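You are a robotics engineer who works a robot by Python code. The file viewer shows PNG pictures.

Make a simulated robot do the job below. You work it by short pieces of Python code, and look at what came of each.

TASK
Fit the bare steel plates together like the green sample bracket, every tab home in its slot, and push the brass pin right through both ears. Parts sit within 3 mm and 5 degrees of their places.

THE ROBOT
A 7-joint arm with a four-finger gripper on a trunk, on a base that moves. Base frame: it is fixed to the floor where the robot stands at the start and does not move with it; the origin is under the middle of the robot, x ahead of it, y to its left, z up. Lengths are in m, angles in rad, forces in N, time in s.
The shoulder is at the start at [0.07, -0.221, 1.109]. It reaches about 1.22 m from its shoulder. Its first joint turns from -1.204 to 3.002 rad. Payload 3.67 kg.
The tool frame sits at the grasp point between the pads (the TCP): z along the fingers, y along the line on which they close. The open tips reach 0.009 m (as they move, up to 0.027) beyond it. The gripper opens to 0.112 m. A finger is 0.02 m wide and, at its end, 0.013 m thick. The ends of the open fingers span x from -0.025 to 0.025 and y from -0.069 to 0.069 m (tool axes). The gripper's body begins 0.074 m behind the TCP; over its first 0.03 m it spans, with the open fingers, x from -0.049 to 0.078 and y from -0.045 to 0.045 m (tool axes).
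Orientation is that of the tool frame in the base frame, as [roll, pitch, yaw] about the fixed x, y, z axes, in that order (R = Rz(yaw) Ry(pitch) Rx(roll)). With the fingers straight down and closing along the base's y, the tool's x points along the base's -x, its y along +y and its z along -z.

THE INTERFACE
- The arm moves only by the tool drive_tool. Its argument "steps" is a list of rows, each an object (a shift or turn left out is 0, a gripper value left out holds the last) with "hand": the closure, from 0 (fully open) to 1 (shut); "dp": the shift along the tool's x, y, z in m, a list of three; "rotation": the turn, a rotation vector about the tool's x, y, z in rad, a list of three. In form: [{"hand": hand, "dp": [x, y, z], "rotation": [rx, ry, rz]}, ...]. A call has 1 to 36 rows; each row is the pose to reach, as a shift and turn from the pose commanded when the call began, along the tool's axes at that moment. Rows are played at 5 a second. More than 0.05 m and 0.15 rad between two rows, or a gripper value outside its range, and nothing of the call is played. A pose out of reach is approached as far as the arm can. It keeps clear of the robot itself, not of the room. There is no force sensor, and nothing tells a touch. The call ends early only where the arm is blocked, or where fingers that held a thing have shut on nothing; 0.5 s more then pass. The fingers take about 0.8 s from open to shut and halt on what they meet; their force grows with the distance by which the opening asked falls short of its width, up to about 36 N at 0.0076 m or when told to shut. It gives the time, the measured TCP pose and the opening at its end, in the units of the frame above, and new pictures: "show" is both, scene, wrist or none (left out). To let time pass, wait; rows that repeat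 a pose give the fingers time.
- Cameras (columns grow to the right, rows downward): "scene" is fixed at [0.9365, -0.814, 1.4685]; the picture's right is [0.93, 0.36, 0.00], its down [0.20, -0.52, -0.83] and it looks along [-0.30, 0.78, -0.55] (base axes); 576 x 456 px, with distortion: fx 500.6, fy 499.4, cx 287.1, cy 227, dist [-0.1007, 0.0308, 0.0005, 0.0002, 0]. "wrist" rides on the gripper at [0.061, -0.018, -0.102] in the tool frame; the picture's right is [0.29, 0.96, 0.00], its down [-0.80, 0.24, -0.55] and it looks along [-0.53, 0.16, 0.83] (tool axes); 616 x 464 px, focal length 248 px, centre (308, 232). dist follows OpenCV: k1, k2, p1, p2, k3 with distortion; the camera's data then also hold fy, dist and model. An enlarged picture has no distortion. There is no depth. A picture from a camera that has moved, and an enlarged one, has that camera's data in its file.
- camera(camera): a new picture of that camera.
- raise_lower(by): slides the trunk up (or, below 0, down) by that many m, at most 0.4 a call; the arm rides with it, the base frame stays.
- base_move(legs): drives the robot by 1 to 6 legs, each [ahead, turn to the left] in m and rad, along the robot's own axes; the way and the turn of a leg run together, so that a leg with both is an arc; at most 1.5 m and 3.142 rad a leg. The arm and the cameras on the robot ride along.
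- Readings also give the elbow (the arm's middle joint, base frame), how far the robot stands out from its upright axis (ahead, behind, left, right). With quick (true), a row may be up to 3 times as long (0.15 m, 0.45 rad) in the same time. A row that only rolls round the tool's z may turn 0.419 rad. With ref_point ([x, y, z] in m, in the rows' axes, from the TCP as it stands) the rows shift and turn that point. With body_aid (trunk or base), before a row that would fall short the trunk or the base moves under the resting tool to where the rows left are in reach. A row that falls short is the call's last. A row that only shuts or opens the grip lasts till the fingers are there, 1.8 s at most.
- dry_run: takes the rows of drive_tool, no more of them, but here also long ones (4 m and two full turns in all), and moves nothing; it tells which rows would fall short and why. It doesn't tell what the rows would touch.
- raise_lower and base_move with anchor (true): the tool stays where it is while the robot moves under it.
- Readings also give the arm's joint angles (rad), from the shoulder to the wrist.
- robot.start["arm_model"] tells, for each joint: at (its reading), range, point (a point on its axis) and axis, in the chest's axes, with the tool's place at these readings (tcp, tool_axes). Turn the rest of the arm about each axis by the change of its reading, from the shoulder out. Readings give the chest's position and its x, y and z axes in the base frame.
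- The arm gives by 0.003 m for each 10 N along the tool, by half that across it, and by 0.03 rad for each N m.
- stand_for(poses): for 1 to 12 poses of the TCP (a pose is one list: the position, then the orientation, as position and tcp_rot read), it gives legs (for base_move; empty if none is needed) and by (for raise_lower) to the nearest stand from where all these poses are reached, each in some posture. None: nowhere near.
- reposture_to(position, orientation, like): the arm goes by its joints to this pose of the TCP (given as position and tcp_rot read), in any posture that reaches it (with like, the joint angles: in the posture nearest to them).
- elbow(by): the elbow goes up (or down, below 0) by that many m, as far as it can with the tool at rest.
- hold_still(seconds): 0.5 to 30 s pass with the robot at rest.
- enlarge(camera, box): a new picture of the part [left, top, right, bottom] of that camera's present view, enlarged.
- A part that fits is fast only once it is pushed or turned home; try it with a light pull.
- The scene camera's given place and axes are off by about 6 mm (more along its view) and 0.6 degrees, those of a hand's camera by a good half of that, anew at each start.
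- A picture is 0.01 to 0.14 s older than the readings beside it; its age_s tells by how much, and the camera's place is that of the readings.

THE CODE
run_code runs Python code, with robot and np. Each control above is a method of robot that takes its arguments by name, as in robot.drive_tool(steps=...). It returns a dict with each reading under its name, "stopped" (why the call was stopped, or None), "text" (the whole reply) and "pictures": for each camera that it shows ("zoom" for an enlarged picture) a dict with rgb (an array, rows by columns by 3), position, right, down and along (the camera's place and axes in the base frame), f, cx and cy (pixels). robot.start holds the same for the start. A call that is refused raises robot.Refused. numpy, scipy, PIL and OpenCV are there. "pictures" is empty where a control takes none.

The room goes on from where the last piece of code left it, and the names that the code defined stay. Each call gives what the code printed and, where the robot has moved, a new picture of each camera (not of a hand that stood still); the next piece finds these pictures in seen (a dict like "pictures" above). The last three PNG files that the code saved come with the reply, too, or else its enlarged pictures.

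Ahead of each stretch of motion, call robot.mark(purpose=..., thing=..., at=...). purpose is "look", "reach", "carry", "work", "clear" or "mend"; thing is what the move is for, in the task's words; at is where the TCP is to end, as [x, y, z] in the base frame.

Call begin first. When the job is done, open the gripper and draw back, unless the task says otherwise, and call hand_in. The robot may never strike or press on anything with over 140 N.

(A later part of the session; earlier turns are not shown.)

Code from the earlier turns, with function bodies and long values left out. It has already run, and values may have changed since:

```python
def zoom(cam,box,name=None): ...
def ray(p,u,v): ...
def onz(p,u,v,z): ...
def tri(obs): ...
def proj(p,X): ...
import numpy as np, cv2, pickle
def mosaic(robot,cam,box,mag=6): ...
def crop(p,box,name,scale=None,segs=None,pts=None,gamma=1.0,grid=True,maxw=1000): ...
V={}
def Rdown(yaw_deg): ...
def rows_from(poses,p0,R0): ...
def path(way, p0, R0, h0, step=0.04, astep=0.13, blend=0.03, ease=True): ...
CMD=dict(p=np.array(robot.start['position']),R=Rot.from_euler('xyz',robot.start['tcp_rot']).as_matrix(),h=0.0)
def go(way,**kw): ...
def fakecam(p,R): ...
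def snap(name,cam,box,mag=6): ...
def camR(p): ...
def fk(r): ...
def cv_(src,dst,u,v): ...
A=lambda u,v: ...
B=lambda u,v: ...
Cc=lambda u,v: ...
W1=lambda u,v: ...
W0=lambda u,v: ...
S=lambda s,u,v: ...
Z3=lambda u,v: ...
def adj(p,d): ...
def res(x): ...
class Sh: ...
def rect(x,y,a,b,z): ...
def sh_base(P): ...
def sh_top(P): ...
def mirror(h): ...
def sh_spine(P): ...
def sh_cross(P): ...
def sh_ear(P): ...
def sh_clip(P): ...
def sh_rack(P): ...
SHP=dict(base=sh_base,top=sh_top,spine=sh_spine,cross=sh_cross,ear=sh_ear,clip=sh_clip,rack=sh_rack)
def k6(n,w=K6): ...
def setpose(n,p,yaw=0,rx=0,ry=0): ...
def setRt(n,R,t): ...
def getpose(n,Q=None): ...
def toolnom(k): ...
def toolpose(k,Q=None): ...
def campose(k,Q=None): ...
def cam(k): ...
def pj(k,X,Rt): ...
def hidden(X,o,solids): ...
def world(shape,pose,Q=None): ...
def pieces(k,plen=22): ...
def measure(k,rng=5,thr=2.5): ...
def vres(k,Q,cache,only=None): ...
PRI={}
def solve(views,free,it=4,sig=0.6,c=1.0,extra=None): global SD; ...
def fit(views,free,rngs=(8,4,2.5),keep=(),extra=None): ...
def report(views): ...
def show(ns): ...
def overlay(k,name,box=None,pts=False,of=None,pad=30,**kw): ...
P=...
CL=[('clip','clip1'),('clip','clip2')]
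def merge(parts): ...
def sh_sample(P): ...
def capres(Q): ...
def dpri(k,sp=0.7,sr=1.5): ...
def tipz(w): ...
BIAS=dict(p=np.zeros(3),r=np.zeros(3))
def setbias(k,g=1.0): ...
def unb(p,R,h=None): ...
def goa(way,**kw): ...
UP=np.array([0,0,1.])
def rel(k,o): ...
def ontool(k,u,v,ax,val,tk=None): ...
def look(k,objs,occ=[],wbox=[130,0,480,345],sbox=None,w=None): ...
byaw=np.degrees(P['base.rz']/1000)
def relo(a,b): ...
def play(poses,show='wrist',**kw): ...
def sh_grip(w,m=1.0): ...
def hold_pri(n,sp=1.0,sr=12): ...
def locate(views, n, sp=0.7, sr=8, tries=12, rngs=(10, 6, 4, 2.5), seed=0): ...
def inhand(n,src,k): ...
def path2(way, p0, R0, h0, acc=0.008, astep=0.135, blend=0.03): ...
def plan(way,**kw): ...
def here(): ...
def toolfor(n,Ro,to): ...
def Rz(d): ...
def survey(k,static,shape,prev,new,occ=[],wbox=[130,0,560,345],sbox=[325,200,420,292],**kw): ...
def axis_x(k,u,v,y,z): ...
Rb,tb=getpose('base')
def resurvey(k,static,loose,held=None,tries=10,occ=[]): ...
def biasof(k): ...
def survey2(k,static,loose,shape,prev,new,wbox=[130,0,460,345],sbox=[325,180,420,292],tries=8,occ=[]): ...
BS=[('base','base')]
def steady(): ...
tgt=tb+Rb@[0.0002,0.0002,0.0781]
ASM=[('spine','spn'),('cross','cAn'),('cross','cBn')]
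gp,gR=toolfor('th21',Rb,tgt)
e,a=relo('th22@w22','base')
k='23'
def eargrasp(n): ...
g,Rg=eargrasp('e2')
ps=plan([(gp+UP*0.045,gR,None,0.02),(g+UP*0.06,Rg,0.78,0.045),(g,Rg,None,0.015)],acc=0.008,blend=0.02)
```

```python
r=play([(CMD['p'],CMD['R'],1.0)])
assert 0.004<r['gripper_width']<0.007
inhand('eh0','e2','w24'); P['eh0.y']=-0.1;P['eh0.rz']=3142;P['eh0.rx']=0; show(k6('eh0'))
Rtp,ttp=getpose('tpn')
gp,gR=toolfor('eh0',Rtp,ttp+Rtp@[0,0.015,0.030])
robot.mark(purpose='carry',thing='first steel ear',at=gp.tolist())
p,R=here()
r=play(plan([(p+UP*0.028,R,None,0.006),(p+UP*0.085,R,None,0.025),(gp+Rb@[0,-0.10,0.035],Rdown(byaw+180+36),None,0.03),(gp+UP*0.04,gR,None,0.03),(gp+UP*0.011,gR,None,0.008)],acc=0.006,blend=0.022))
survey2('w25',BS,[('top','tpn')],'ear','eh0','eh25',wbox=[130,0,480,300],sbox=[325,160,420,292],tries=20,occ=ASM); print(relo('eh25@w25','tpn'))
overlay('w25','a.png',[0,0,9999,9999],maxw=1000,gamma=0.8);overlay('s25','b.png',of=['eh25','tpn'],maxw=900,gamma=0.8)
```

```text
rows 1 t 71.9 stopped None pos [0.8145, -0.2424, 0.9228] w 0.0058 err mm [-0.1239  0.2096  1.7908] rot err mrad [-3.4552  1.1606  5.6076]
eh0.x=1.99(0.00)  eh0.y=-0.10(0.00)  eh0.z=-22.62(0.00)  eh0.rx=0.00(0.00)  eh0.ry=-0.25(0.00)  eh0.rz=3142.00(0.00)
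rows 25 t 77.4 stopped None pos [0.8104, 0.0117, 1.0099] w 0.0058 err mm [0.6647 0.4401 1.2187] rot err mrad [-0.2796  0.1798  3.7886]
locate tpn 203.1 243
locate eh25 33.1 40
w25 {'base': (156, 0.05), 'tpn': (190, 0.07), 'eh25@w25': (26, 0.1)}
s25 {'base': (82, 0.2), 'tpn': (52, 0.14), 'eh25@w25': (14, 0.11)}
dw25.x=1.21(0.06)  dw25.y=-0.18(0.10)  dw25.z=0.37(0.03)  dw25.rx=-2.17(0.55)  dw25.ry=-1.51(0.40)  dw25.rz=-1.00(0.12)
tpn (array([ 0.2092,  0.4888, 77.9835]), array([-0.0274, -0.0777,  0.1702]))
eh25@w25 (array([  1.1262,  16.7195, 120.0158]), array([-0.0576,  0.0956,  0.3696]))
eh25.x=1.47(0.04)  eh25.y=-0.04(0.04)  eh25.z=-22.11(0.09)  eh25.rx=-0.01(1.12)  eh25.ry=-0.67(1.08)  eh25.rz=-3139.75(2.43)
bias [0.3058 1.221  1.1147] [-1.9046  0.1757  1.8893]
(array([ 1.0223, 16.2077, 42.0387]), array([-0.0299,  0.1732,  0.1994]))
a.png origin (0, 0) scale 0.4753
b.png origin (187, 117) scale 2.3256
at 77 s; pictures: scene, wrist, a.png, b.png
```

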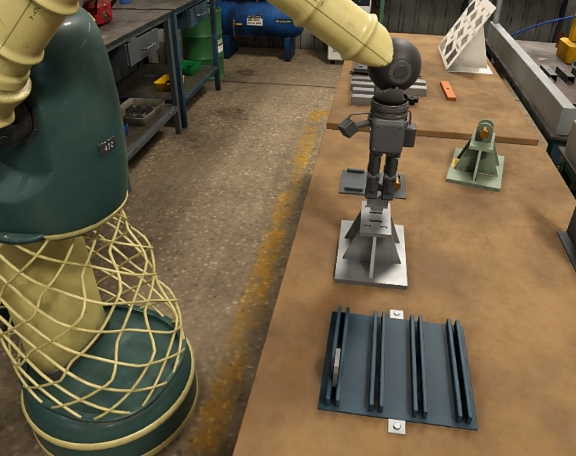

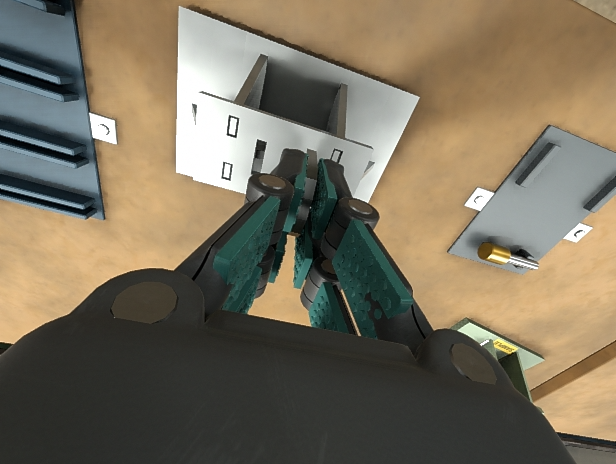

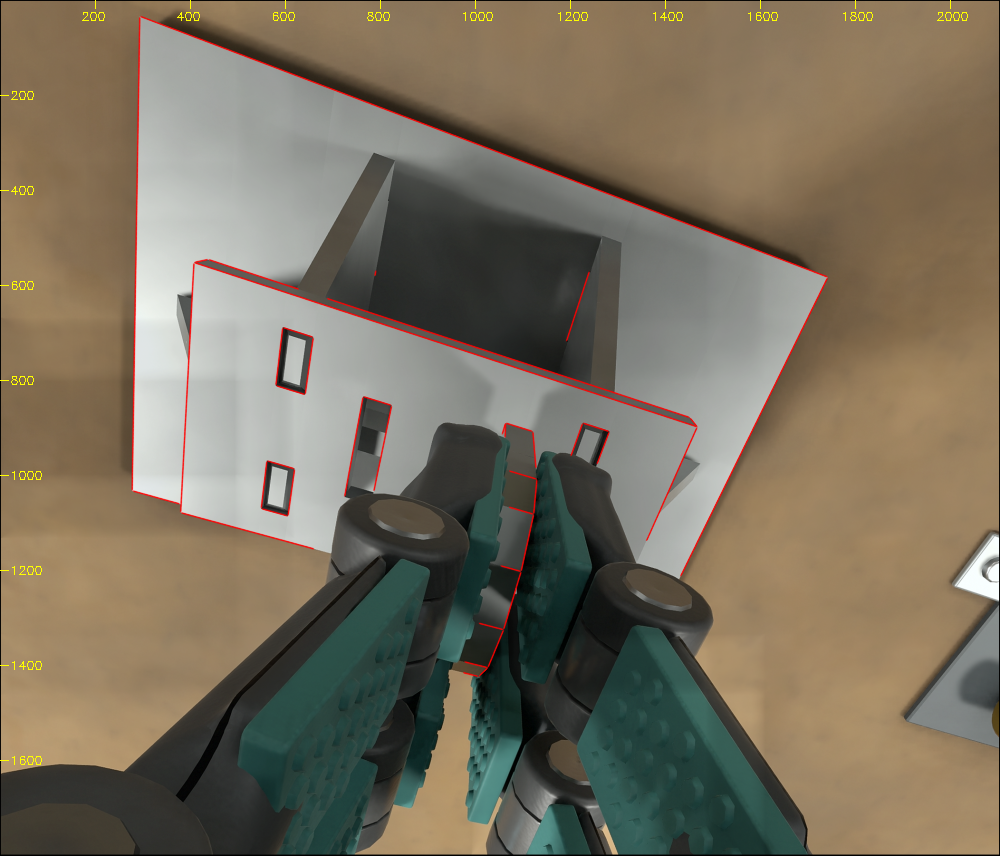

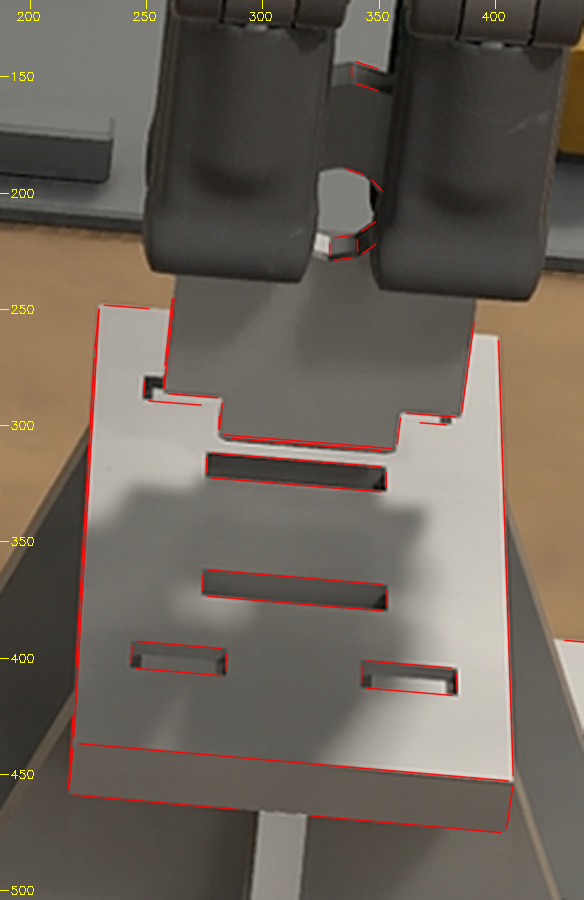

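```python
setbias('w25',0.5)
Rtp,ttp=getpose('tpn'); gp,gR=toolfor('eh25',Rtp,ttp+Rtp@[0,0.015,0.030])
r=play([unb(gp+UP*z,gR) for z in (0.0102,0.0086,0.0072,0.0058,0.004,0.002)])
survey2('w26',BS,[('top','tpn')],'ear','eh25','eh26',wbox=[150,0,440,260],sbox=[325,180,420,257],tries=8,occ=ASM); e,a=relo('eh26@w26','tpn'); print(e,a); k='26'
if e[2]<34 and np.abs(a).max()<2:
    robot.mark(purpose='work',thing='first steel ear',at=gp.tolist())
    r=play([unb(gp+UP*z,gR) for z in (-0.001,-0.0035)])
    survey2('w27',BS,[('top','tpn')],'ear','eh26','eh27',wbox=[150,0,440,260],sbox=[325,180,420,257],tries=8,occ=ASM); print(relo('eh27@w27','tpn')); k='27'
overlay('s'+k,'b.png',of=['eh'+k,'tpn'],maxw=900,gamma=0.8)
```

```text
bias w25 [0.3058 1.221  1.1147] [-1.9046  0.1757  1.8893]
rows 6 t 79.2 stopped None pos [0.8094, 0.0121, 1.0001] w 0.0058 err mm [0.3073 1.6301 1.1864] rot err mrad [-3.8783  0.812  -0.6721]
locate tpn 199.2 232
locate eh26 27.6 37
w26 {'base': (160, 0.04), 'tpn': (194, 0.07), 'eh26@w26': (23, 0.13)}
s26 {'base': (24, 0.1), 'tpn': (38, 0.12), 'eh26@w26': (13, 0.27)}
dw26.x=1.50(0.06)  dw26.y=1.21(0.09)  dw26.z=-0.55(0.03)  dw26.rx=-1.05(0.53)  dw26.ry=-0.37(0.41)  dw26.rz=1.85(0.12)
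tpn (array([-0.0367,  0.5426, 77.9687]), array([-0.0404, -0.0741,  0.3003]))
eh26@w26 (array([ -0.4282,  15.8598, 110.2993]), array([-0.1202, -0.0165,  0.0283]))
eh26.x=1.43(0.04)  eh26.y=-0.05(0.04)  eh26.z=-22.16(0.10)  eh26.rx=-0.10(1.38)  eh26.ry=-0.01(1.08)  eh26.rz=-3139.59(2.77)
bias [-0.4874  0.8379  1.2261] [-3.0404 -0.3199 -1.6908]
[-0.2694 15.2962 32.3417] [-0.0802  0.0577 -0.2719]
rows 2 t 79.8 stopped None pos [0.8086, 0.0102, 0.9976] w 0.0058 err mm [-0.4927 -0.2699  4.1864] rot err mrad [-3.2668 -2.1269  0.3225]
locate tpn 203.7 235
locate eh27 27.2 35
w27 {'base': (161, 0.04), 'tpn': (197, 0.07), 'eh27@w27': (23, 0.14)}
s27 {'base': (24, 0.1), 'tpn': (38, 0.12), 'eh27@w27': (12, 0.22)}
dw27.x=0.26(0.06)  dw27.y=-0.20(0.09)  dw27.z=0.05(0.03)  dw27.rx=-1.45(0.52)  dw27.ry=0.57(0.42)  dw27.rz=0.20(0.11)
tpn (array([-0.0524,  0.5404, 77.9723]), array([-0.0453, -0.0826,  0.259 ]))
eh27@w27 (array([ -0.4806,  15.53  , 108.0447]), array([-0.0937, -0.0936,  0.0599]))
eh27.x=1.42(0.05)  eh27.y=-0.05(0.04)  eh27.z=-22.17(0.11)  eh27.rx=-0.11(1.35)  eh27.ry=-0.21(1.34)  eh27.rz=-3139.99(2.56)
bias [-0.5036  0.4903  4.477 ] [-2.3384 -1.3493 -0.7414]
(array([-0.3171, 14.9676, 30.0847]), array([-0.0487, -0.0108, -0.1991]))
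b.png origin (187, 30) scale 2.5568
at 80 s; pictures: scene, wrist, b.png
```

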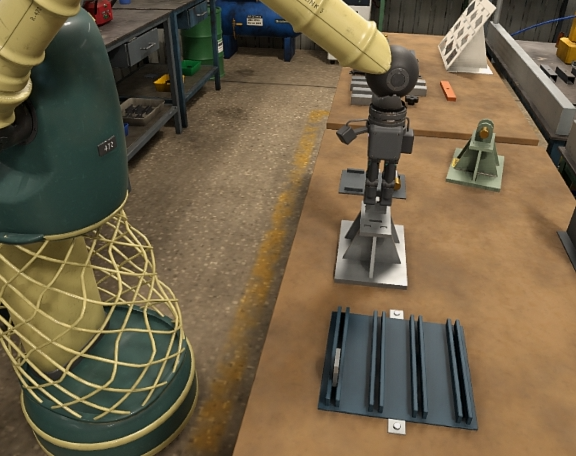

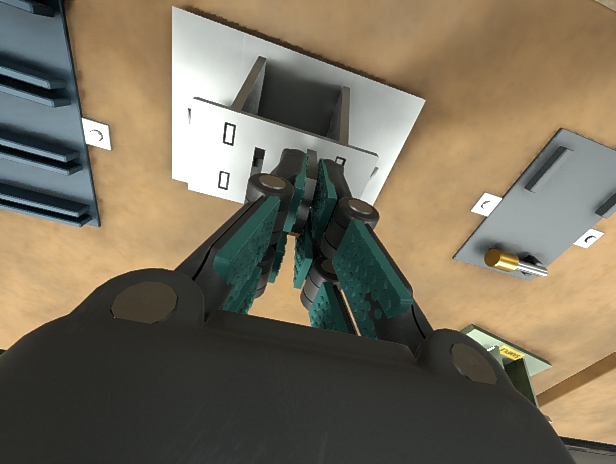

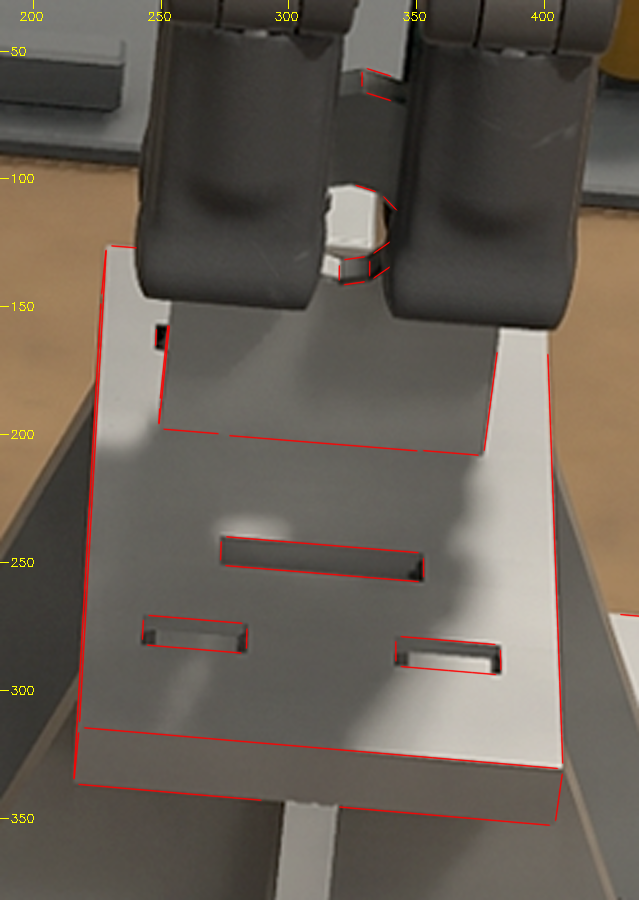

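```python
setRt('eA',*getpose('eh27@w27'))
robot.mark(purpose='clear',thing='first steel ear',at=(gp+UP*0.04).tolist())
r=play([unb(gp,gR),unb(gp,gR,0.78)],show='none')
g,Rg=eargrasp('e1')
robot.mark(purpose='reach',thing='second steel ear',at=g.tolist())
steady(); BIAS['p'][1]=0.0005
ps=plan([(gp+UP*0.052,gR,None,0.018),(g+UP*0.06,Rg,None,0.045),(g,Rg,None,0.015)],acc=0.008,blend=0.02); r=play(ps)
look('w28',[('ear','e1')]+CL,[('rack','rack')],wbox=[130,0,460,345]); 
fit(['w28'],k6('dw28'),rngs=(20,12,8,4,2.5)); report(['w28']); print(rel('w28','e1'),biasof('w28'))
overlay('w28','a.png',[0,0,9999,9999],maxw=900,gamma=0.8)
```

```text
rows 2 t 80.6 stopped None pos [0.8076, 0.0116, 0.9982] w 0.0247 err mm [-1.4927  1.1301  1.2864] rot err mrad [-3.6748 -0.1689  0.3261]
rows 22 t 85.6 stopped None pos [0.8311, -0.3312, 0.9232] w 0.0247 err mm [-0.4202  0.3556  2.2454] rot err mrad [ 0.0947 -1.3939  1.6069]
w28 {'e1': (78, 0.67), 'clip1': (9, 0.34)}
(array([-0.9993,  0.8044, 25.6248]), array([   0.2814,   -0.0536, -179.6029])) (array([-0.4815, -1.0107,  3.7064]), array([-1.5395, -4.2104,  6.439 ]))
a.png origin (0, 0) scale 0.4348
at 86 s; pictures: scene, wrist, a.png
```

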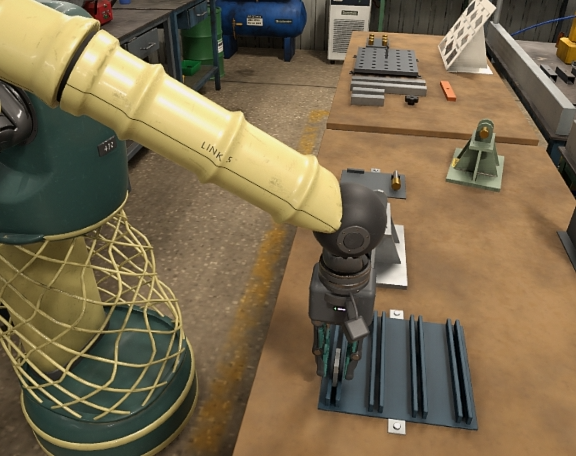

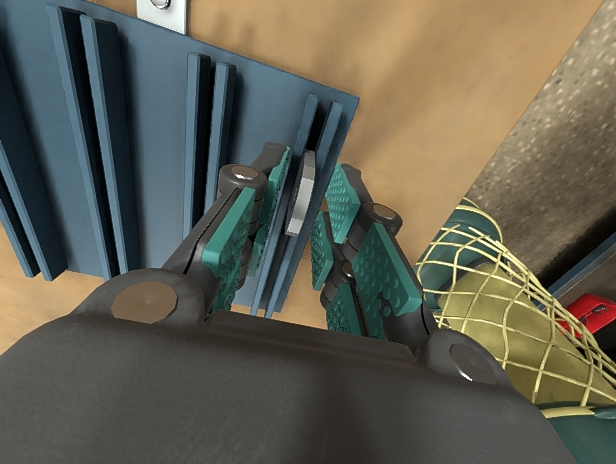

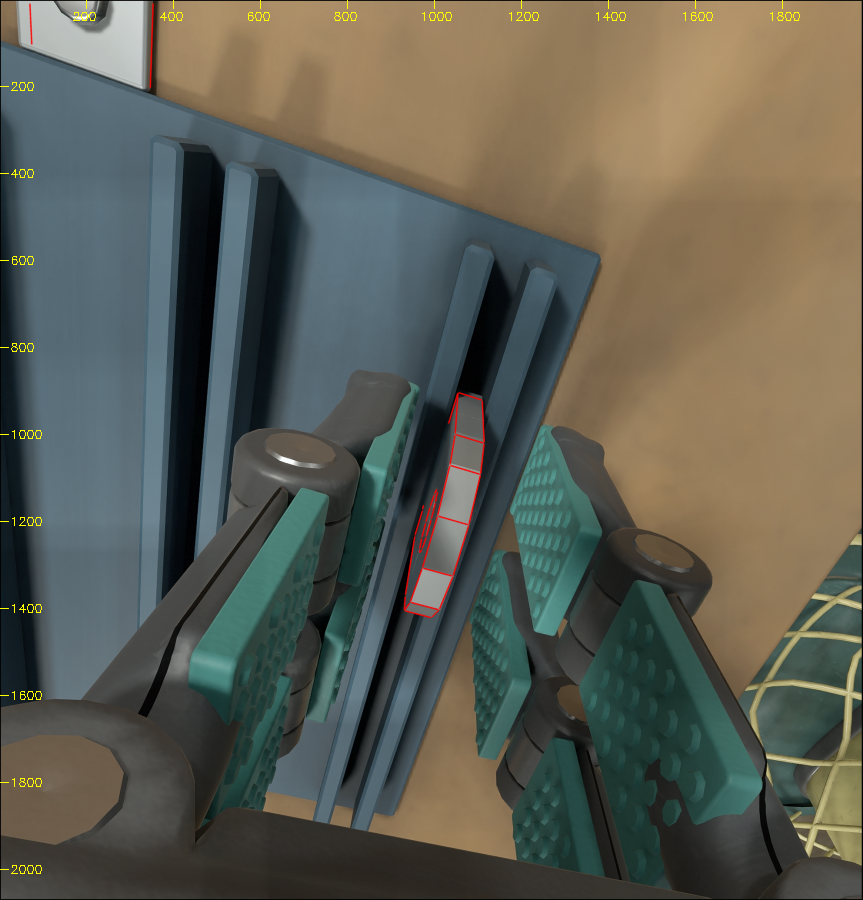

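```python
V['w28']['objs']=[('ear','e1')]
for n in k6('dw28'): P[n]=0
fit(['w28'],k6('dw28'),rngs=(20,12,8,4,2.5)); report(['w28']); e,a=rel('w28','e1'); print(e,a,biasof('w28'))
assert abs(e[1])<1.3
r=play([(CMD['p'],CMD['R'],1.0)])
assert 0.004<r['gripper_width']<0.007
inhand('eh0','e1','w28'); P['eh0.y']=-0.05;P['eh0.rz']=3142;P['eh0.rx']=0; show(k6('eh0'))
Rtp,ttp=getpose('tpn')
gp,gR=toolfor('eh0',Rtp,ttp+Rtp@[0,-0.015,0.030])
robot.mark(purpose='carry',thing='second steel ear',at=gp.tolist())
p,R=here()
r=play(plan([(p+UP*0.028,R,None,0.006),(p+UP*0.08,R,None,0.025),(gp+Rb@[0,-0.08,0.03],Rdown(byaw+180+22),None,0.03),(gp+UP*0.033,gR,None,0.02),(gp+UP*0.0105,gR,None,0.008)],acc=0.006,blend=0.022))
survey2('w29',BS,[('top','tpn'),('ear','eA')],'ear','eh0','eh29',wbox=[150,0,480,300],sbox=[325,160,420,292],tries=20,occ=ASM); print(relo('eh29@w29','tpn'),relo('eA','tpn'))
overlay('w29','a.png',[0,0,9999,9999],maxw=1000,gamma=0.8);overlay('s29','b.png',of=['eh29','tpn'],maxw=900,gamma=0.8)
```

```text
w28 {'e1': (88, 0.09)}
[ 0.2338  0.9854 23.6358] [  0.0852   0.1517 179.9916] (array([-0.8942,  0.1654,  1.7175]), array([ 1.3097, -0.1735, -0.6452]))
rows 1 t 86.4 stopped None pos [0.8316, -0.3305, 0.9245] w 0.0058 err mm [0.0798 1.0556 3.5454] rot err mrad [ 2.0587 -1.0162  1.6055]
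eh0.x=0.30(0.00)  eh0.y=-0.05(0.00)  eh0.z=-23.64(0.00)  eh0.rx=0.00(0.00)  eh0.ry=2.65(0.00)  eh0.rz=3142.00(0.00)
rows 25 t 91.7 stopped None pos [0.8135, -0.0173, 1.0105] w 0.0058 err mm [-0.4705  1.7454  1.2814] rot err mrad [-3.9687 -0.5178  1.3817]
locate tpn 168.2 186
locate eA 30.9 33
locate eh29 30.8 38
w29 {'base': (157, 0.04), 'tpn': (147, 0.07), 'eA': (25, 0.09), 'eh29@w29': (25, 0.13)}
s29 {'base': (82, 0.22), 'tpn': (35, 0.09), 'eA': (5, 0.16), 'eh29@w29': (13, 0.19)}
dw29.x=0.79(0.06)  dw29.y=-0.33(0.10)  dw29.z=-0.36(0.03)  dw29.rx=-1.26(0.54)  dw29.ry=-0.79(0.42)  dw29.rz=-1.99(0.13)
tpn (array([-0.0532,  0.4667, 77.9836]), array([-0.0918, -0.0482,  0.2437]))
eA (array([ -0.3381,  15.4704, 107.8793]), array([ 0.0897, -0.0599,  0.2506]))
eh29@w29 (array([ -1.5925, -13.9306, 118.5945]), array([-0.9223,  0.1253,  0.2958]))
eh29.x=0.70(0.04)  eh29.y=-0.04(0.04)  eh29.z=-24.29(0.10)  eh29.rx=-12.23(1.40)  eh29.ry=3.80(1.10)  eh29.rz=-3139.45(2.83)
bias [-1.1991  0.8556  1.344 ] [-4.5162  0.7755 -1.0867]
(array([ -1.5664, -14.4557,  40.5891]), array([-0.8305,  0.1733,  0.0523])) (array([-0.1959, 14.9568, 29.9199]), array([ 0.1815, -0.0117,  0.0069]))
a.png origin (0, 0) scale 0.504
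b.png origin (186, 168) scale 2.6786
at 92 s; pictures: scene, wrist, a.png, b.png
```

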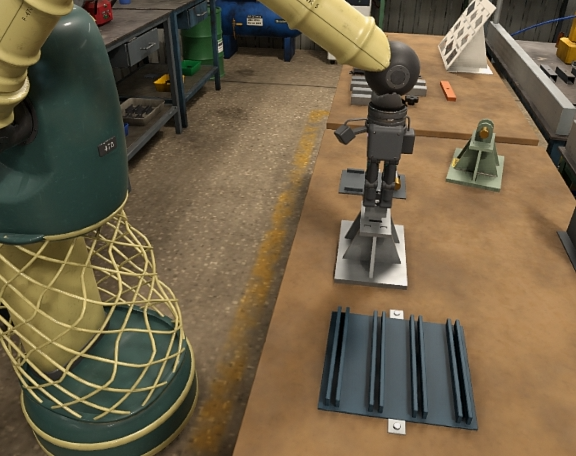

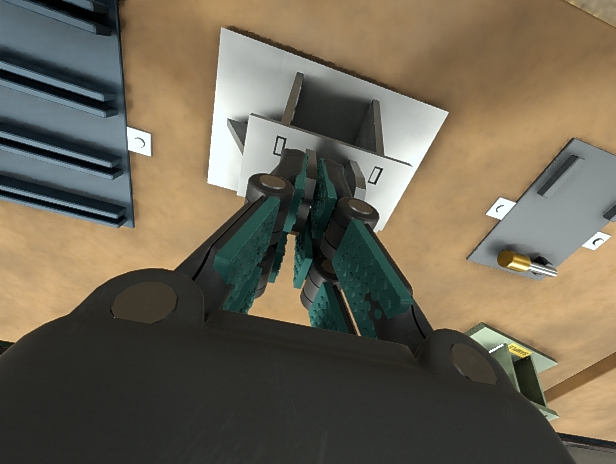

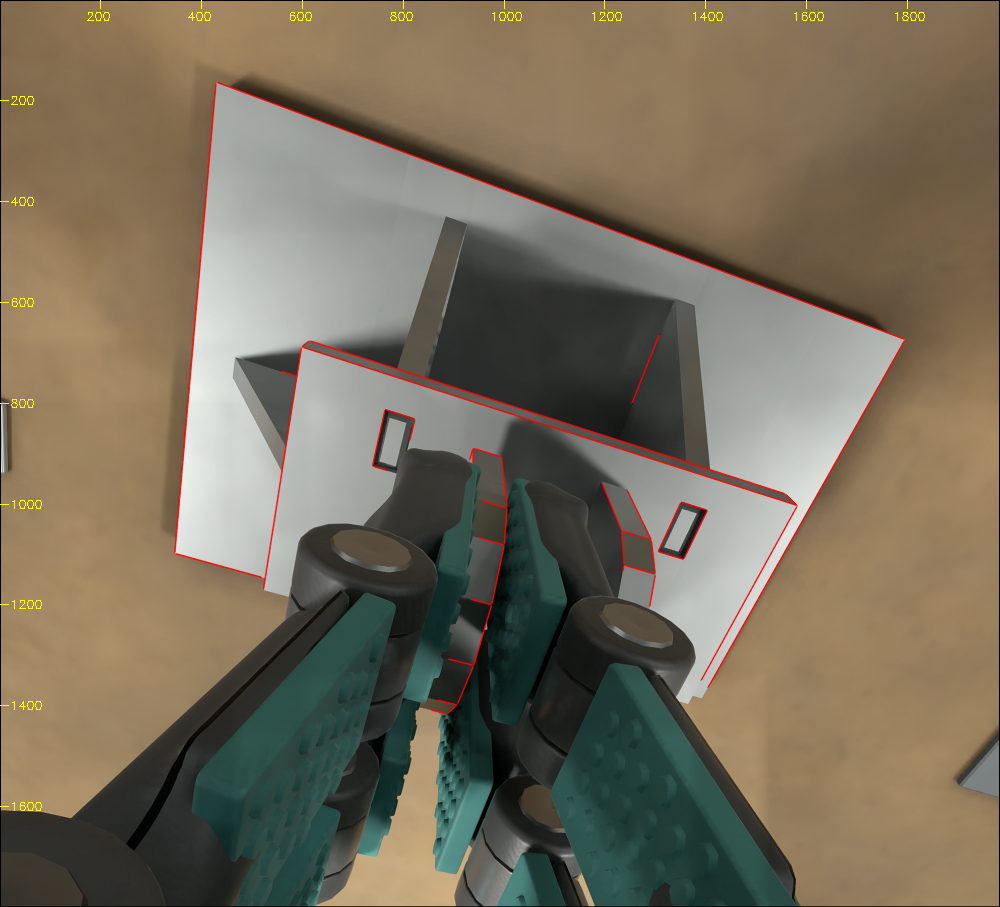

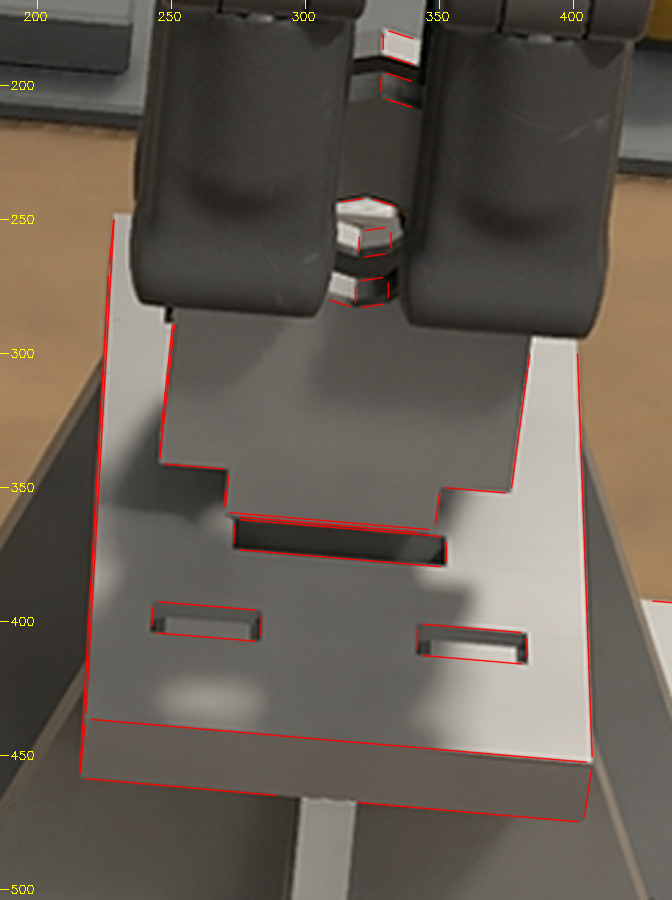

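```python
setbias('w29',0.55)
Rtp,ttp=getpose('tpn'); gp,gR=toolfor('eh29',Rtp,ttp+Rtp@[0,-0.015,0.030])
r=play([unb(gp+UP*z,gR) for z in (0.0097,0.0085,0.0072,0.0058,0.004,0.002)])
survey2('w30',BS,[('top','tpn'),('ear','eA')],'ear','eh29','eh30',wbox=[180,0,470,260],sbox=[325,180,420,257],tries=8,occ=ASM); e,a=relo('eh30@w30','tpn'); print(e,a); k='30'
if e[2]<34 and np.abs(a).max()<2:
    robot.mark(purpose='work',thing='second steel ear',at=gp.tolist())
    r=play([unb(gp+UP*z,gR) for z in (-0.001,-0.0035)])
    survey2('w31',BS,[('top','tpn'),('ear','eA')],'ear','eh30','eh31',wbox=[180,0,470,260],sbox=[325,180,420,257],tries=8,occ=ASM); print(relo('eh31@w31','tpn')); k='31'
overlay('s'+k,'b.png',of=['eh'+k,'tpn'],maxw=900,gamma=0.8)
```

```text
bias w29 [-1.1991  0.8556  1.344 ] [-4.5162  0.7755 -1.0867]
rows 6 t 93.4 stopped None pos [0.814, -0.0185, 1.0027] w 0.0058 err mm [-1.0899  0.9674  1.7244] rot err mrad [-4.0881  0.3659  0.8321]
locate tpn 144.4 182
locate eA 25.7 27
locate eh30 28.0 35
w30 {'base': (140, 0.03), 'tpn': (144, 0.08), 'eA': (23, 0.08), 'eh30@w30': (23, 0.13)}
s30 {'base': (24, 0.1), 'tpn': (26, 0.17), 'eA': (1, 0.23), 'eh30@w30': (12, 0.13)}
dw30.x=0.26(0.06)  dw30.y=1.46(0.10)  dw30.z=-1.40(0.03)  dw30.rx=-0.65(0.61)  dw30.ry=0.29(0.47)  dw30.rz=0.80(0.12)
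tpn (array([-0.0724,  0.4212, 78.0182]), array([-0.0082, -0.1057,  0.2519]))
eA (array([ -0.2628,  15.5287, 107.6516]), array([ 0.1024, -0.0742,  0.2309]))
eh30@w30 (array([ -0.4343, -14.4382, 110.0517]), array([-0.0141, -0.1369,  0.4649]))
eh30.x=0.71(0.05)  eh30.y=-0.09(0.07)  eh30.z=-24.27(0.10)  eh30.rx=-10.20(1.88)  eh30.ry=3.78(1.13)  eh30.rz=-3136.64(4.87)
bias [-1.0997  0.6222  1.0235] [-3.2639 -1.6255  0.4489]
[ -0.3681 -14.8622  32.032 ] [-0.0055 -0.0313  0.2131]
rows 2 t 93.9 stopped None pos [0.815, -0.0196, 1.0003] w 0.0058 err mm [-0.0899 -0.1326  4.8244] rot err mrad [-4.5014  2.3227  0.836 ]
locate tpn 164.0 182
locate eA 30.4 32
locate eh31 23.3 32
w31 {'base': (140, 0.02), 'tpn': (149, 0.07), 'eA': (26, 0.1), 'eh31@w31': (18, 0.09)}
s31 {'base': (24, 0.1), 'tpn': (25, 0.1), 'eA': (2, 0.1), 'eh31@w31': (10, 0.31)}
dw31.x=1.51(0.06)  dw31.y=0.52(0.10)  dw31.z=-0.48(0.03)  dw31.rx=0.45(0.61)  dw31.ry=-0.04(0.48)  dw31.rz=-1.85(0.12)
tpn (array([-0.0637,  0.4265, 77.9754]), array([-0.0857, -0.0615,  0.2344]))
eA (array([ -0.3454,  15.4167, 107.8466]), array([ 0.0643, -0.0398,  0.1573]))
eh31@w31 (array([ -0.1867, -14.8084, 108.0355]), array([0.0306, 0.0066, 0.4439]))
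eh31.x=0.71(0.07)  eh31.y=-0.08(0.09)  eh31.z=-24.26(0.12)  eh31.rx=-9.77(2.67)  eh31.ry=4.54(2.31)  eh31.rz=-3136.90(6.27)
bias [-0.7462  0.3169  4.4949] [-3.2905  0.1454  0.3366]
(array([ -0.153 , -15.2792,  30.0374]), array([0.1165, 0.0678, 0.2096]))
b.png origin (186, 79) scale 2.9703
at 94 s; pictures: scene, wrist, b.png
```

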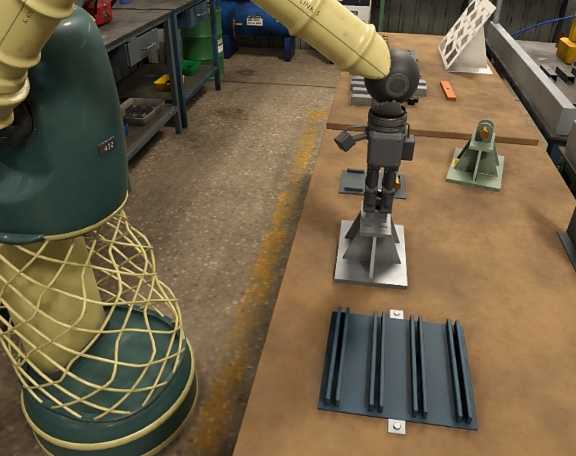

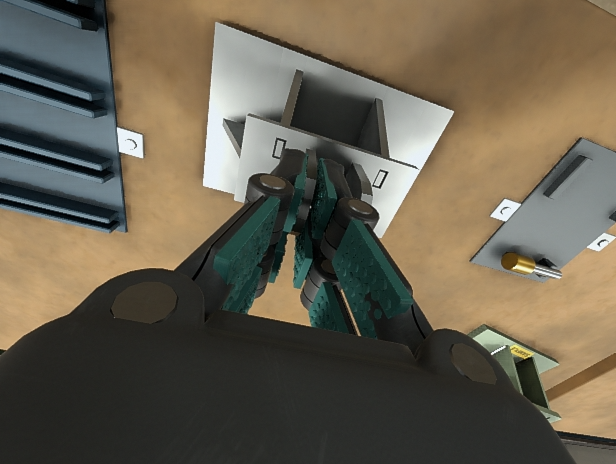

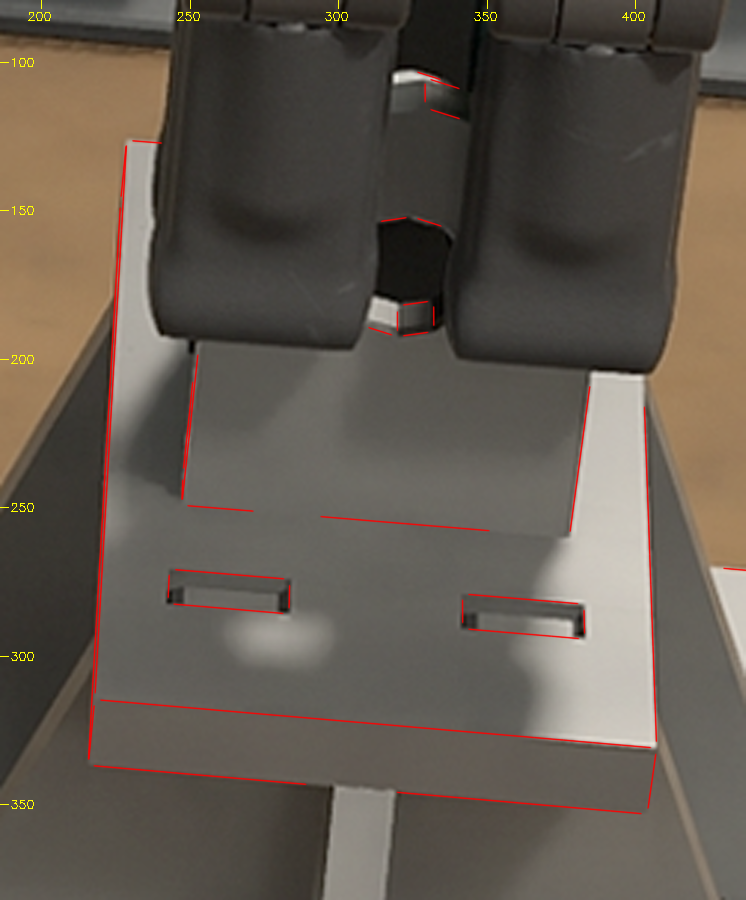

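```python
setRt('eB',*getpose('eh31@w31'))
lib6=r'''
def mkpin(o):
    def f(P):
        s=Sh(); N=16; an=np.arange(N)*2*np.pi/N; k=1/np.cos(np.pi/N)**0.667
        ring=lambda x,r,a=an,k=k:[(x,k*r*np.cos(t),k*r*np.sin(t)) for t in a]
        Rh,Rs,Lh,Ls,c=P['pRh'],P['pRs'],P['pLh'],P['pLs'],P['pc']
        for x,r,t in ((-Lh,Rh-c,'end'),(-P['pc2'],Rh,'sh'),(Ls,Rs,'tip')):
            a=[s.add(p) for p in ring(x,r)]
            for i in range(N): s.edge(a[i],a[(i+1)%N],t)
        d=np.hypot(o[1],o[2]); ph=np.arctan2(o[2],o[1])
        for x0,x1,r in ((-Lh+c,-P['pc2'],Rh),(0,Ls,Rs)):
            for sg in (-1,1):
                t=ph+sg*np.arccos(min(1,r/d)); s.edge(s.add((x0,r*np.cos(t),r*np.sin(t))),s.add((x1,r*np.cos(t),r*np.sin(t))),'sil')
            a2=np.arange(24)*np.pi/12
            a,b=s.loft(ring(x0+0.01,r*0.985,a2,1),ring(x1-0.01,r*0.985,a2,1),eA=False,eB=False,side=False); s.f+=[[a],[b]]
        return s.done()
    return f
def pinobj(k,pose):
    R,t=getpose(pose); SHP['pin'+k+pose]=mkpin(R.T@(campose(k)[1]-t)*1000); return ('pin'+k+pose,pose)
'''
open('lib6.py','w').write(lib6); exec(lib6)
he_,e=tri([(cam('t12'),190+196/2.5,730+255/2.5),(cam('s0'),500+292/5,360+588/5)]); print(he_,e)
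P.update(pRh=11,pRs=6,pLh=30,pLs=50,pc=1,pc2=0.5)
ey_=getpose('top')[0][:,1]
setpose('pin',he_+ey_*0.030,100.8)
PV=['t12','t17','t20','s20']
for k in PV: V[k]['objs']=[pinobj(k,'pin')]
PD=['pRh','pRs','pLh','pLs','pc']
for n in PD: PRI[n]=(P[n],3)
fit(PV,k6('pin',['x','y','z','ry','rz'])+PD,rngs=(25,15,10,6,4,2.5)); report(PV); show(k6('pin')+PD)
overlay('t12','a.png',of=['pin'],pad=60,maxw=900,gamma=0.8);overlay('t20','b.png',[0,0,9999,9999],maxw=1000,gamma=0.8)
Rsm,tsm=getpose('sample'); setRt('spin',Rsm@Rz(90),tsm+Rsm@[0,-0.018,0.108])
V['w0b']=dict(V['w0'],same='w0');V['s0b']=dict(V['s0']); V['w0b'].pop('grip')
for k in ('w0b','s0b'): V[k].update(objs=[pinobj(k,'spin')],occ=[('sample','sample')])
fit(['w0b','s0b'],k6('spin',['x','y','z']),rngs=(8,5,2.5)); print(relo('spin','sample')); report(['w0b','s0b'])
overlay('w0b','c.png',of=['spin'],pad=60,maxw=900,gamma=0.6)
```

```text
[0.8108 0.2563 0.8766] [np.float64(2.4448184733337538e-05), np.float64(2.444818473312344e-05)]
t12 {'pin': (46, 0.29)}
t17 {'pin': (47, 0.29)}
t20 {'pin': (131, 0.15)}
s20 {'pin': (27, 0.25)}
pin.x=806.33(0.02)  pin.y=280.35(0.02)  pin.z=876.66(0.03)  pin.rx=0.00(0.00)  pin.ry=-2.14(0.77)  pin.rz=1760.69(0.57)  pRh=10.96(0.01)  pRs=5.99(0.01)  pLh=24.63(0.02)  pLs=49.78(0.07)  pc=0.91(0.02)
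a.png origin (166, 722) scale 1.8145
b.png origin (0, 0) scale 0.854
(array([ -0.0227, -17.9438, 108.1446]), array([ 0.,  0., 90.]))
w0b {'spin': (26, 0.28)}
s0b {'spin': (25, 0.24)}
c.png origin (1750, 875) scale 3.9648
at 94 s; pictures: a.png, b.png, c.png
```

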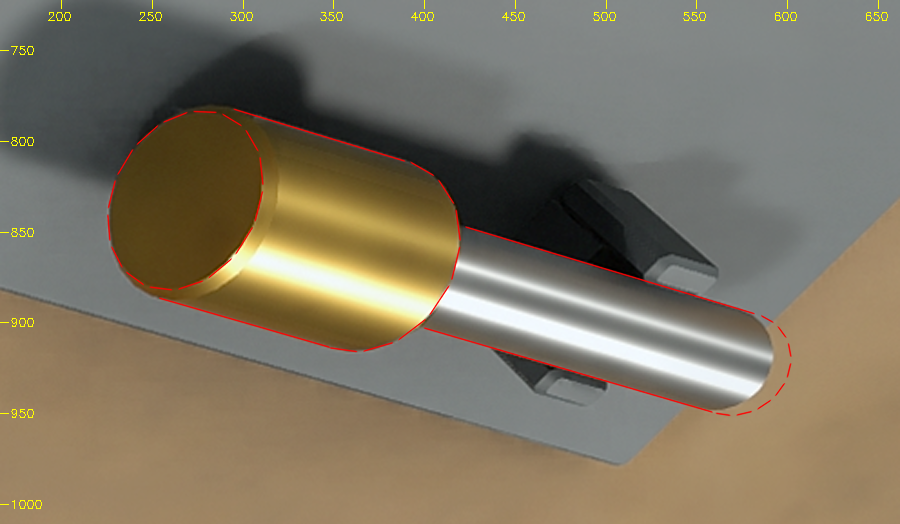

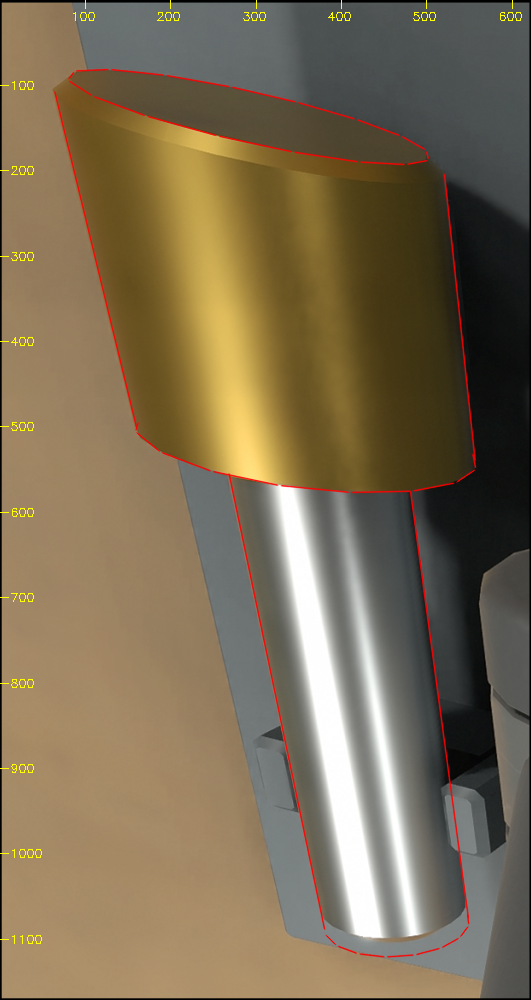

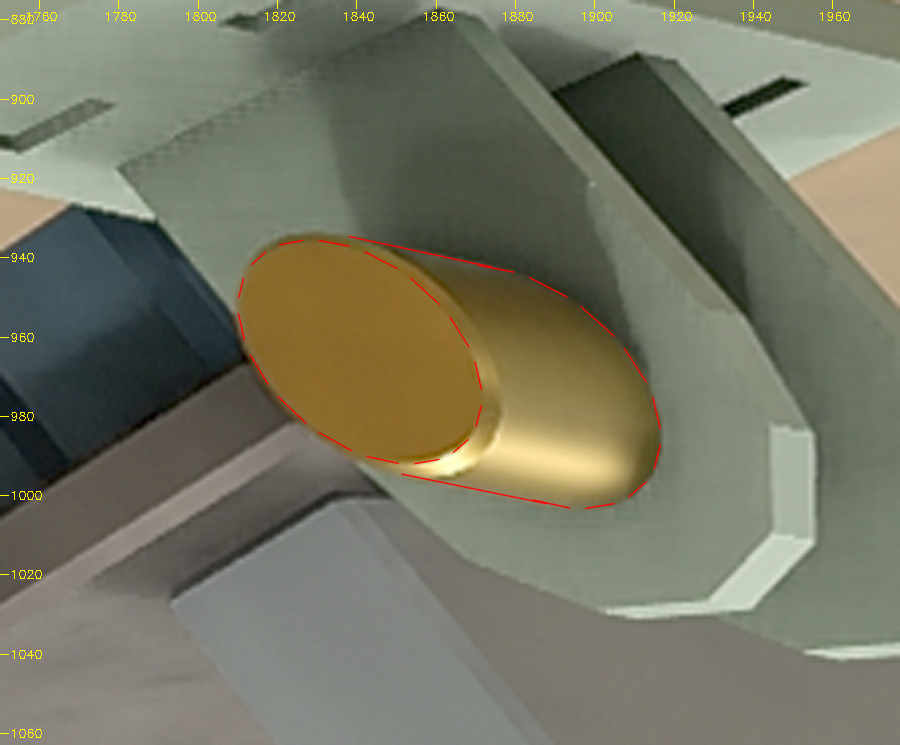

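```python
P['pLs']=47.3;PRI['pLs']=(47.3,1)
for k in PV: V[k]['objs']=[pinobj(k,'pin')]
fit(PV,k6('pin',['x','y','z','ry','rz'])+PD,rngs=(4,2.5)); show(k6('pin')+PD)
robot.mark(purpose='clear',thing='second steel ear',at=(gp+UP*0.04).tolist())
r=play([unb(gp,gR),unb(gp,gR,0.875)],show='none')
Rpn,tpn_=getpose('pin'); Rg=Rdown(180+np.degrees(P['pin.rz']/1000)); g=tpn_+Rg[:,0]*0.0272+UP*0.020
robot.mark(purpose='reach',thing='brass pin',at=g.tolist())
w0_=[unb(gp+UP*0.025,gR)+(0.008,)]
steady(); BIAS['p']=np.array([-0.0003,0.0007,0.0003])
ps=path2(w0_+[unb(gp+UP*0.062,gR)+(0.025,),unb(g+UP*0.07,Rg,0.62)+(0.045,),unb(g,Rg)+(0.015,)],CMD['p'],CMD['R'],CMD['h'],acc=0.008,blend=0.02); r=play(ps)
look('w32',[],wbox=[180,0,470,345],sbox=[345,135,430,257]); V['w32']['objs']=[pinobj('w32','pin')]
fit(['w32'],k6('dw32'),rngs=(20,12,8,4,2.5)); report(['w32']); print(rel('w32','pin'),biasof('w32'))
V['s32'].update(objs=BS+ASM+[('top','tpn'),('ear','eA'),('ear','eB')]); measure('s32',3); report(['s32'])
overlay('w32','a.png',[0,0,9999,9999],maxw=1000,gamma=0.8);overlay('s32','b.png',[0,0,9999,9999],maxw=1100,gamma=0.8)
```

```text
pin.x=806.34(0.02)  pin.y=280.35(0.02)  pin.z=876.65(0.03)  pin.rx=0.00(0.00)  pin.ry=-1.84(0.72)  pin.rz=1760.49(0.54)  pRh=10.96(0.01)  pRs=6.00(0.01)  pLh=24.63(0.02)  pLs=47.42(0.05)  pc=0.92(0.02)
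rows 2 t 94.6 stopped None pos [0.8145, -0.0195, 1.0002] w 0.0141 err mm [-0.5899 -0.0326  1.2244] rot err mrad [-2.5446  2.7361  0.8432]
rows 24 t 99.7 stopped None pos [0.8107, 0.253, 0.8973] w 0.0429 err mm [-1.0683  0.0595  0.9537] rot err mrad [-3.4571 -4.112   0.11  ]
w32 {'pin': (83, 0.23)}
(array([-26.373 ,   0.7478,  20.3698]), array([  0.1288,  -0.2905, 179.8464])) (array([-1.1833,  1.3344,  0.6213]), array([-3.7581, -3.8071, -2.6769]))
s32 {'base': (18, 0.07), 'spn': (12, 0.07), 'cAn': (32, 0.65), 'cBn': (27, 0.28), 'tpn': (37, 0.23), 'eA': (13, 0.2), 'eB': (36, 0.22)}
a.png origin (0, 0) scale 0.4831
b.png origin (0, 0) scale 1.4825
at 100 s; pictures: scene, wrist, a.png, b.png
```

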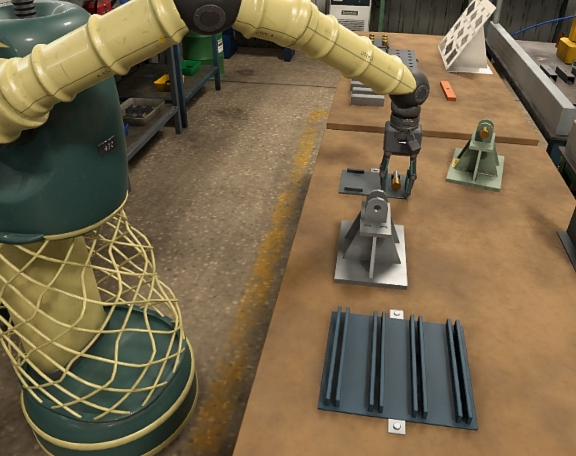

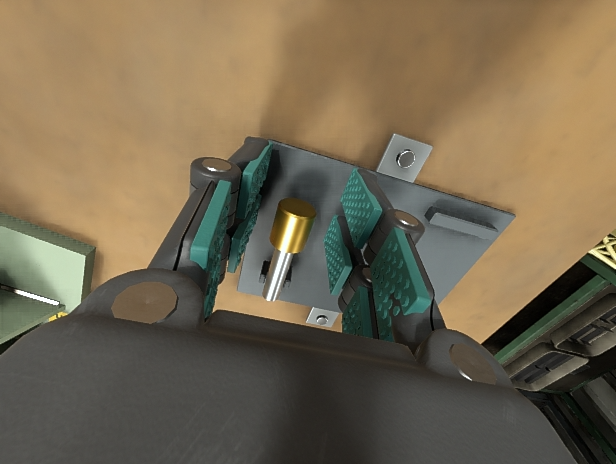

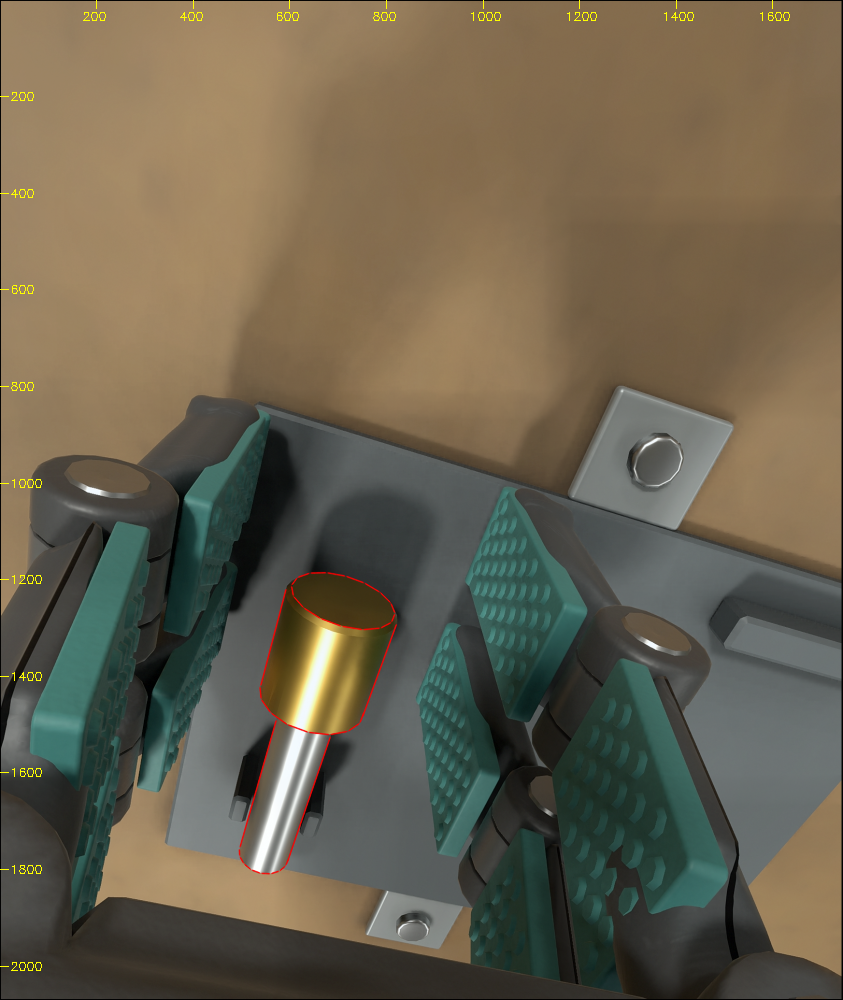

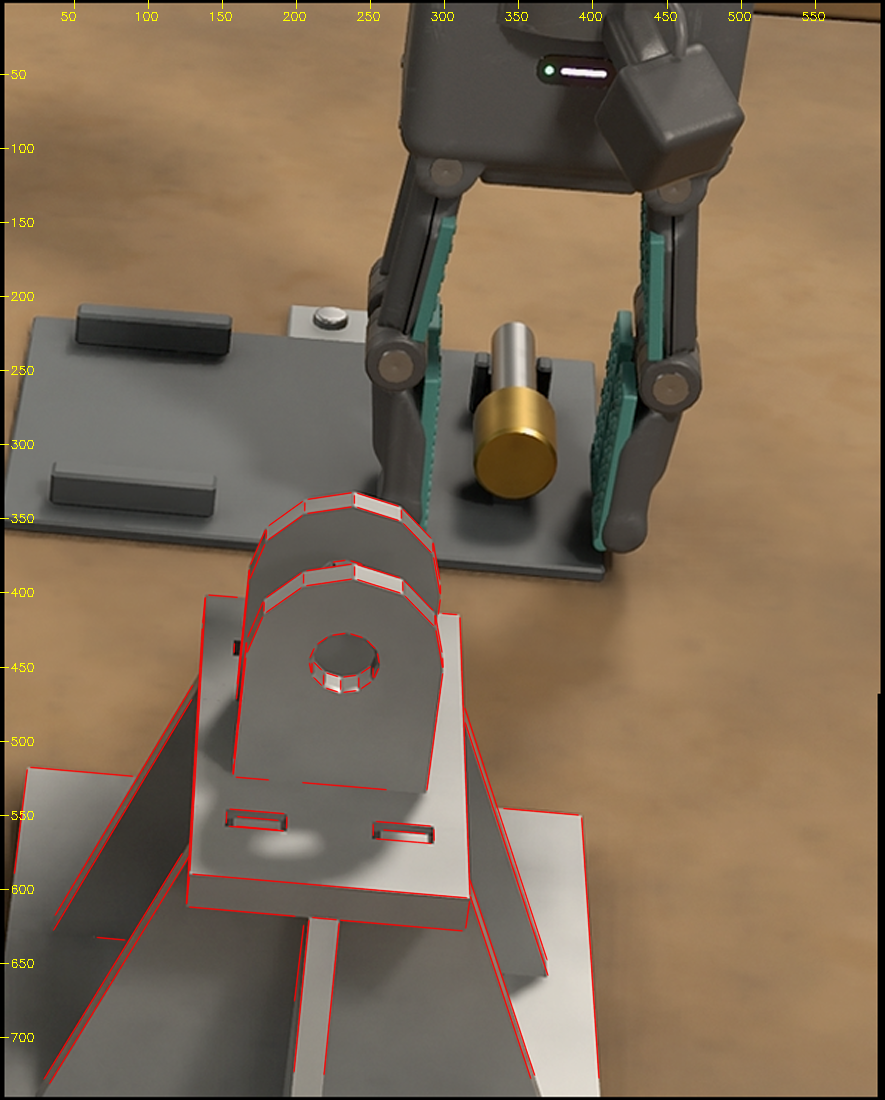

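```python
r=play([(CMD['p'],CMD['R'],1.0)])
inhand('ph0','pin','w32'); P['ph0.y']=0; P['ph0.rx']=0; show(k6('ph0'))
P5=['x','y','z','ry','rz']
look('w33',[],wbox=[230,170,333,320]); setRt('ph33',*getpose('ph0')); V['w33']['objs']=[pinobj('w33','ph33@w33')]
hold_pri('ph33',1,10); fit(['w33'],k6('ph33',P5),rngs=(12,8,4,2.5)); report(['w33']); show(k6('ph33'))
overlay('w33','a.png',[0,0,9999,9999],maxw=900,gamma=0.8)
```

```text
rows 1 t 100.5 stopped None pos [0.8112, 0.2529, 0.8974] w 0.0216 err mm [-0.5683 -0.0405  1.0537] rot err mrad [-3.4571 -4.112   0.11  ]
ph0.x=-26.48(0.00)  ph0.y=0.00(0.00)  ph0.z=-20.24(0.00)  ph0.rx=0.00(0.00)  ph0.ry=-5.08(0.00)  ph0.rz=-3138.92(0.00)
w33 {'ph33@w33': (61, 0.2)}
ph33.x=-26.66(0.07)  ph33.y=-0.10(0.02)  ph33.z=-20.18(0.10)  ph33.rx=0.00(0.00)  ph33.ry=-5.46(1.04)  ph33.rz=-3141.23(0.61)
a.png origin (0, 0) scale 1.0
at 101 s; pictures: scene, wrist, a.png
```

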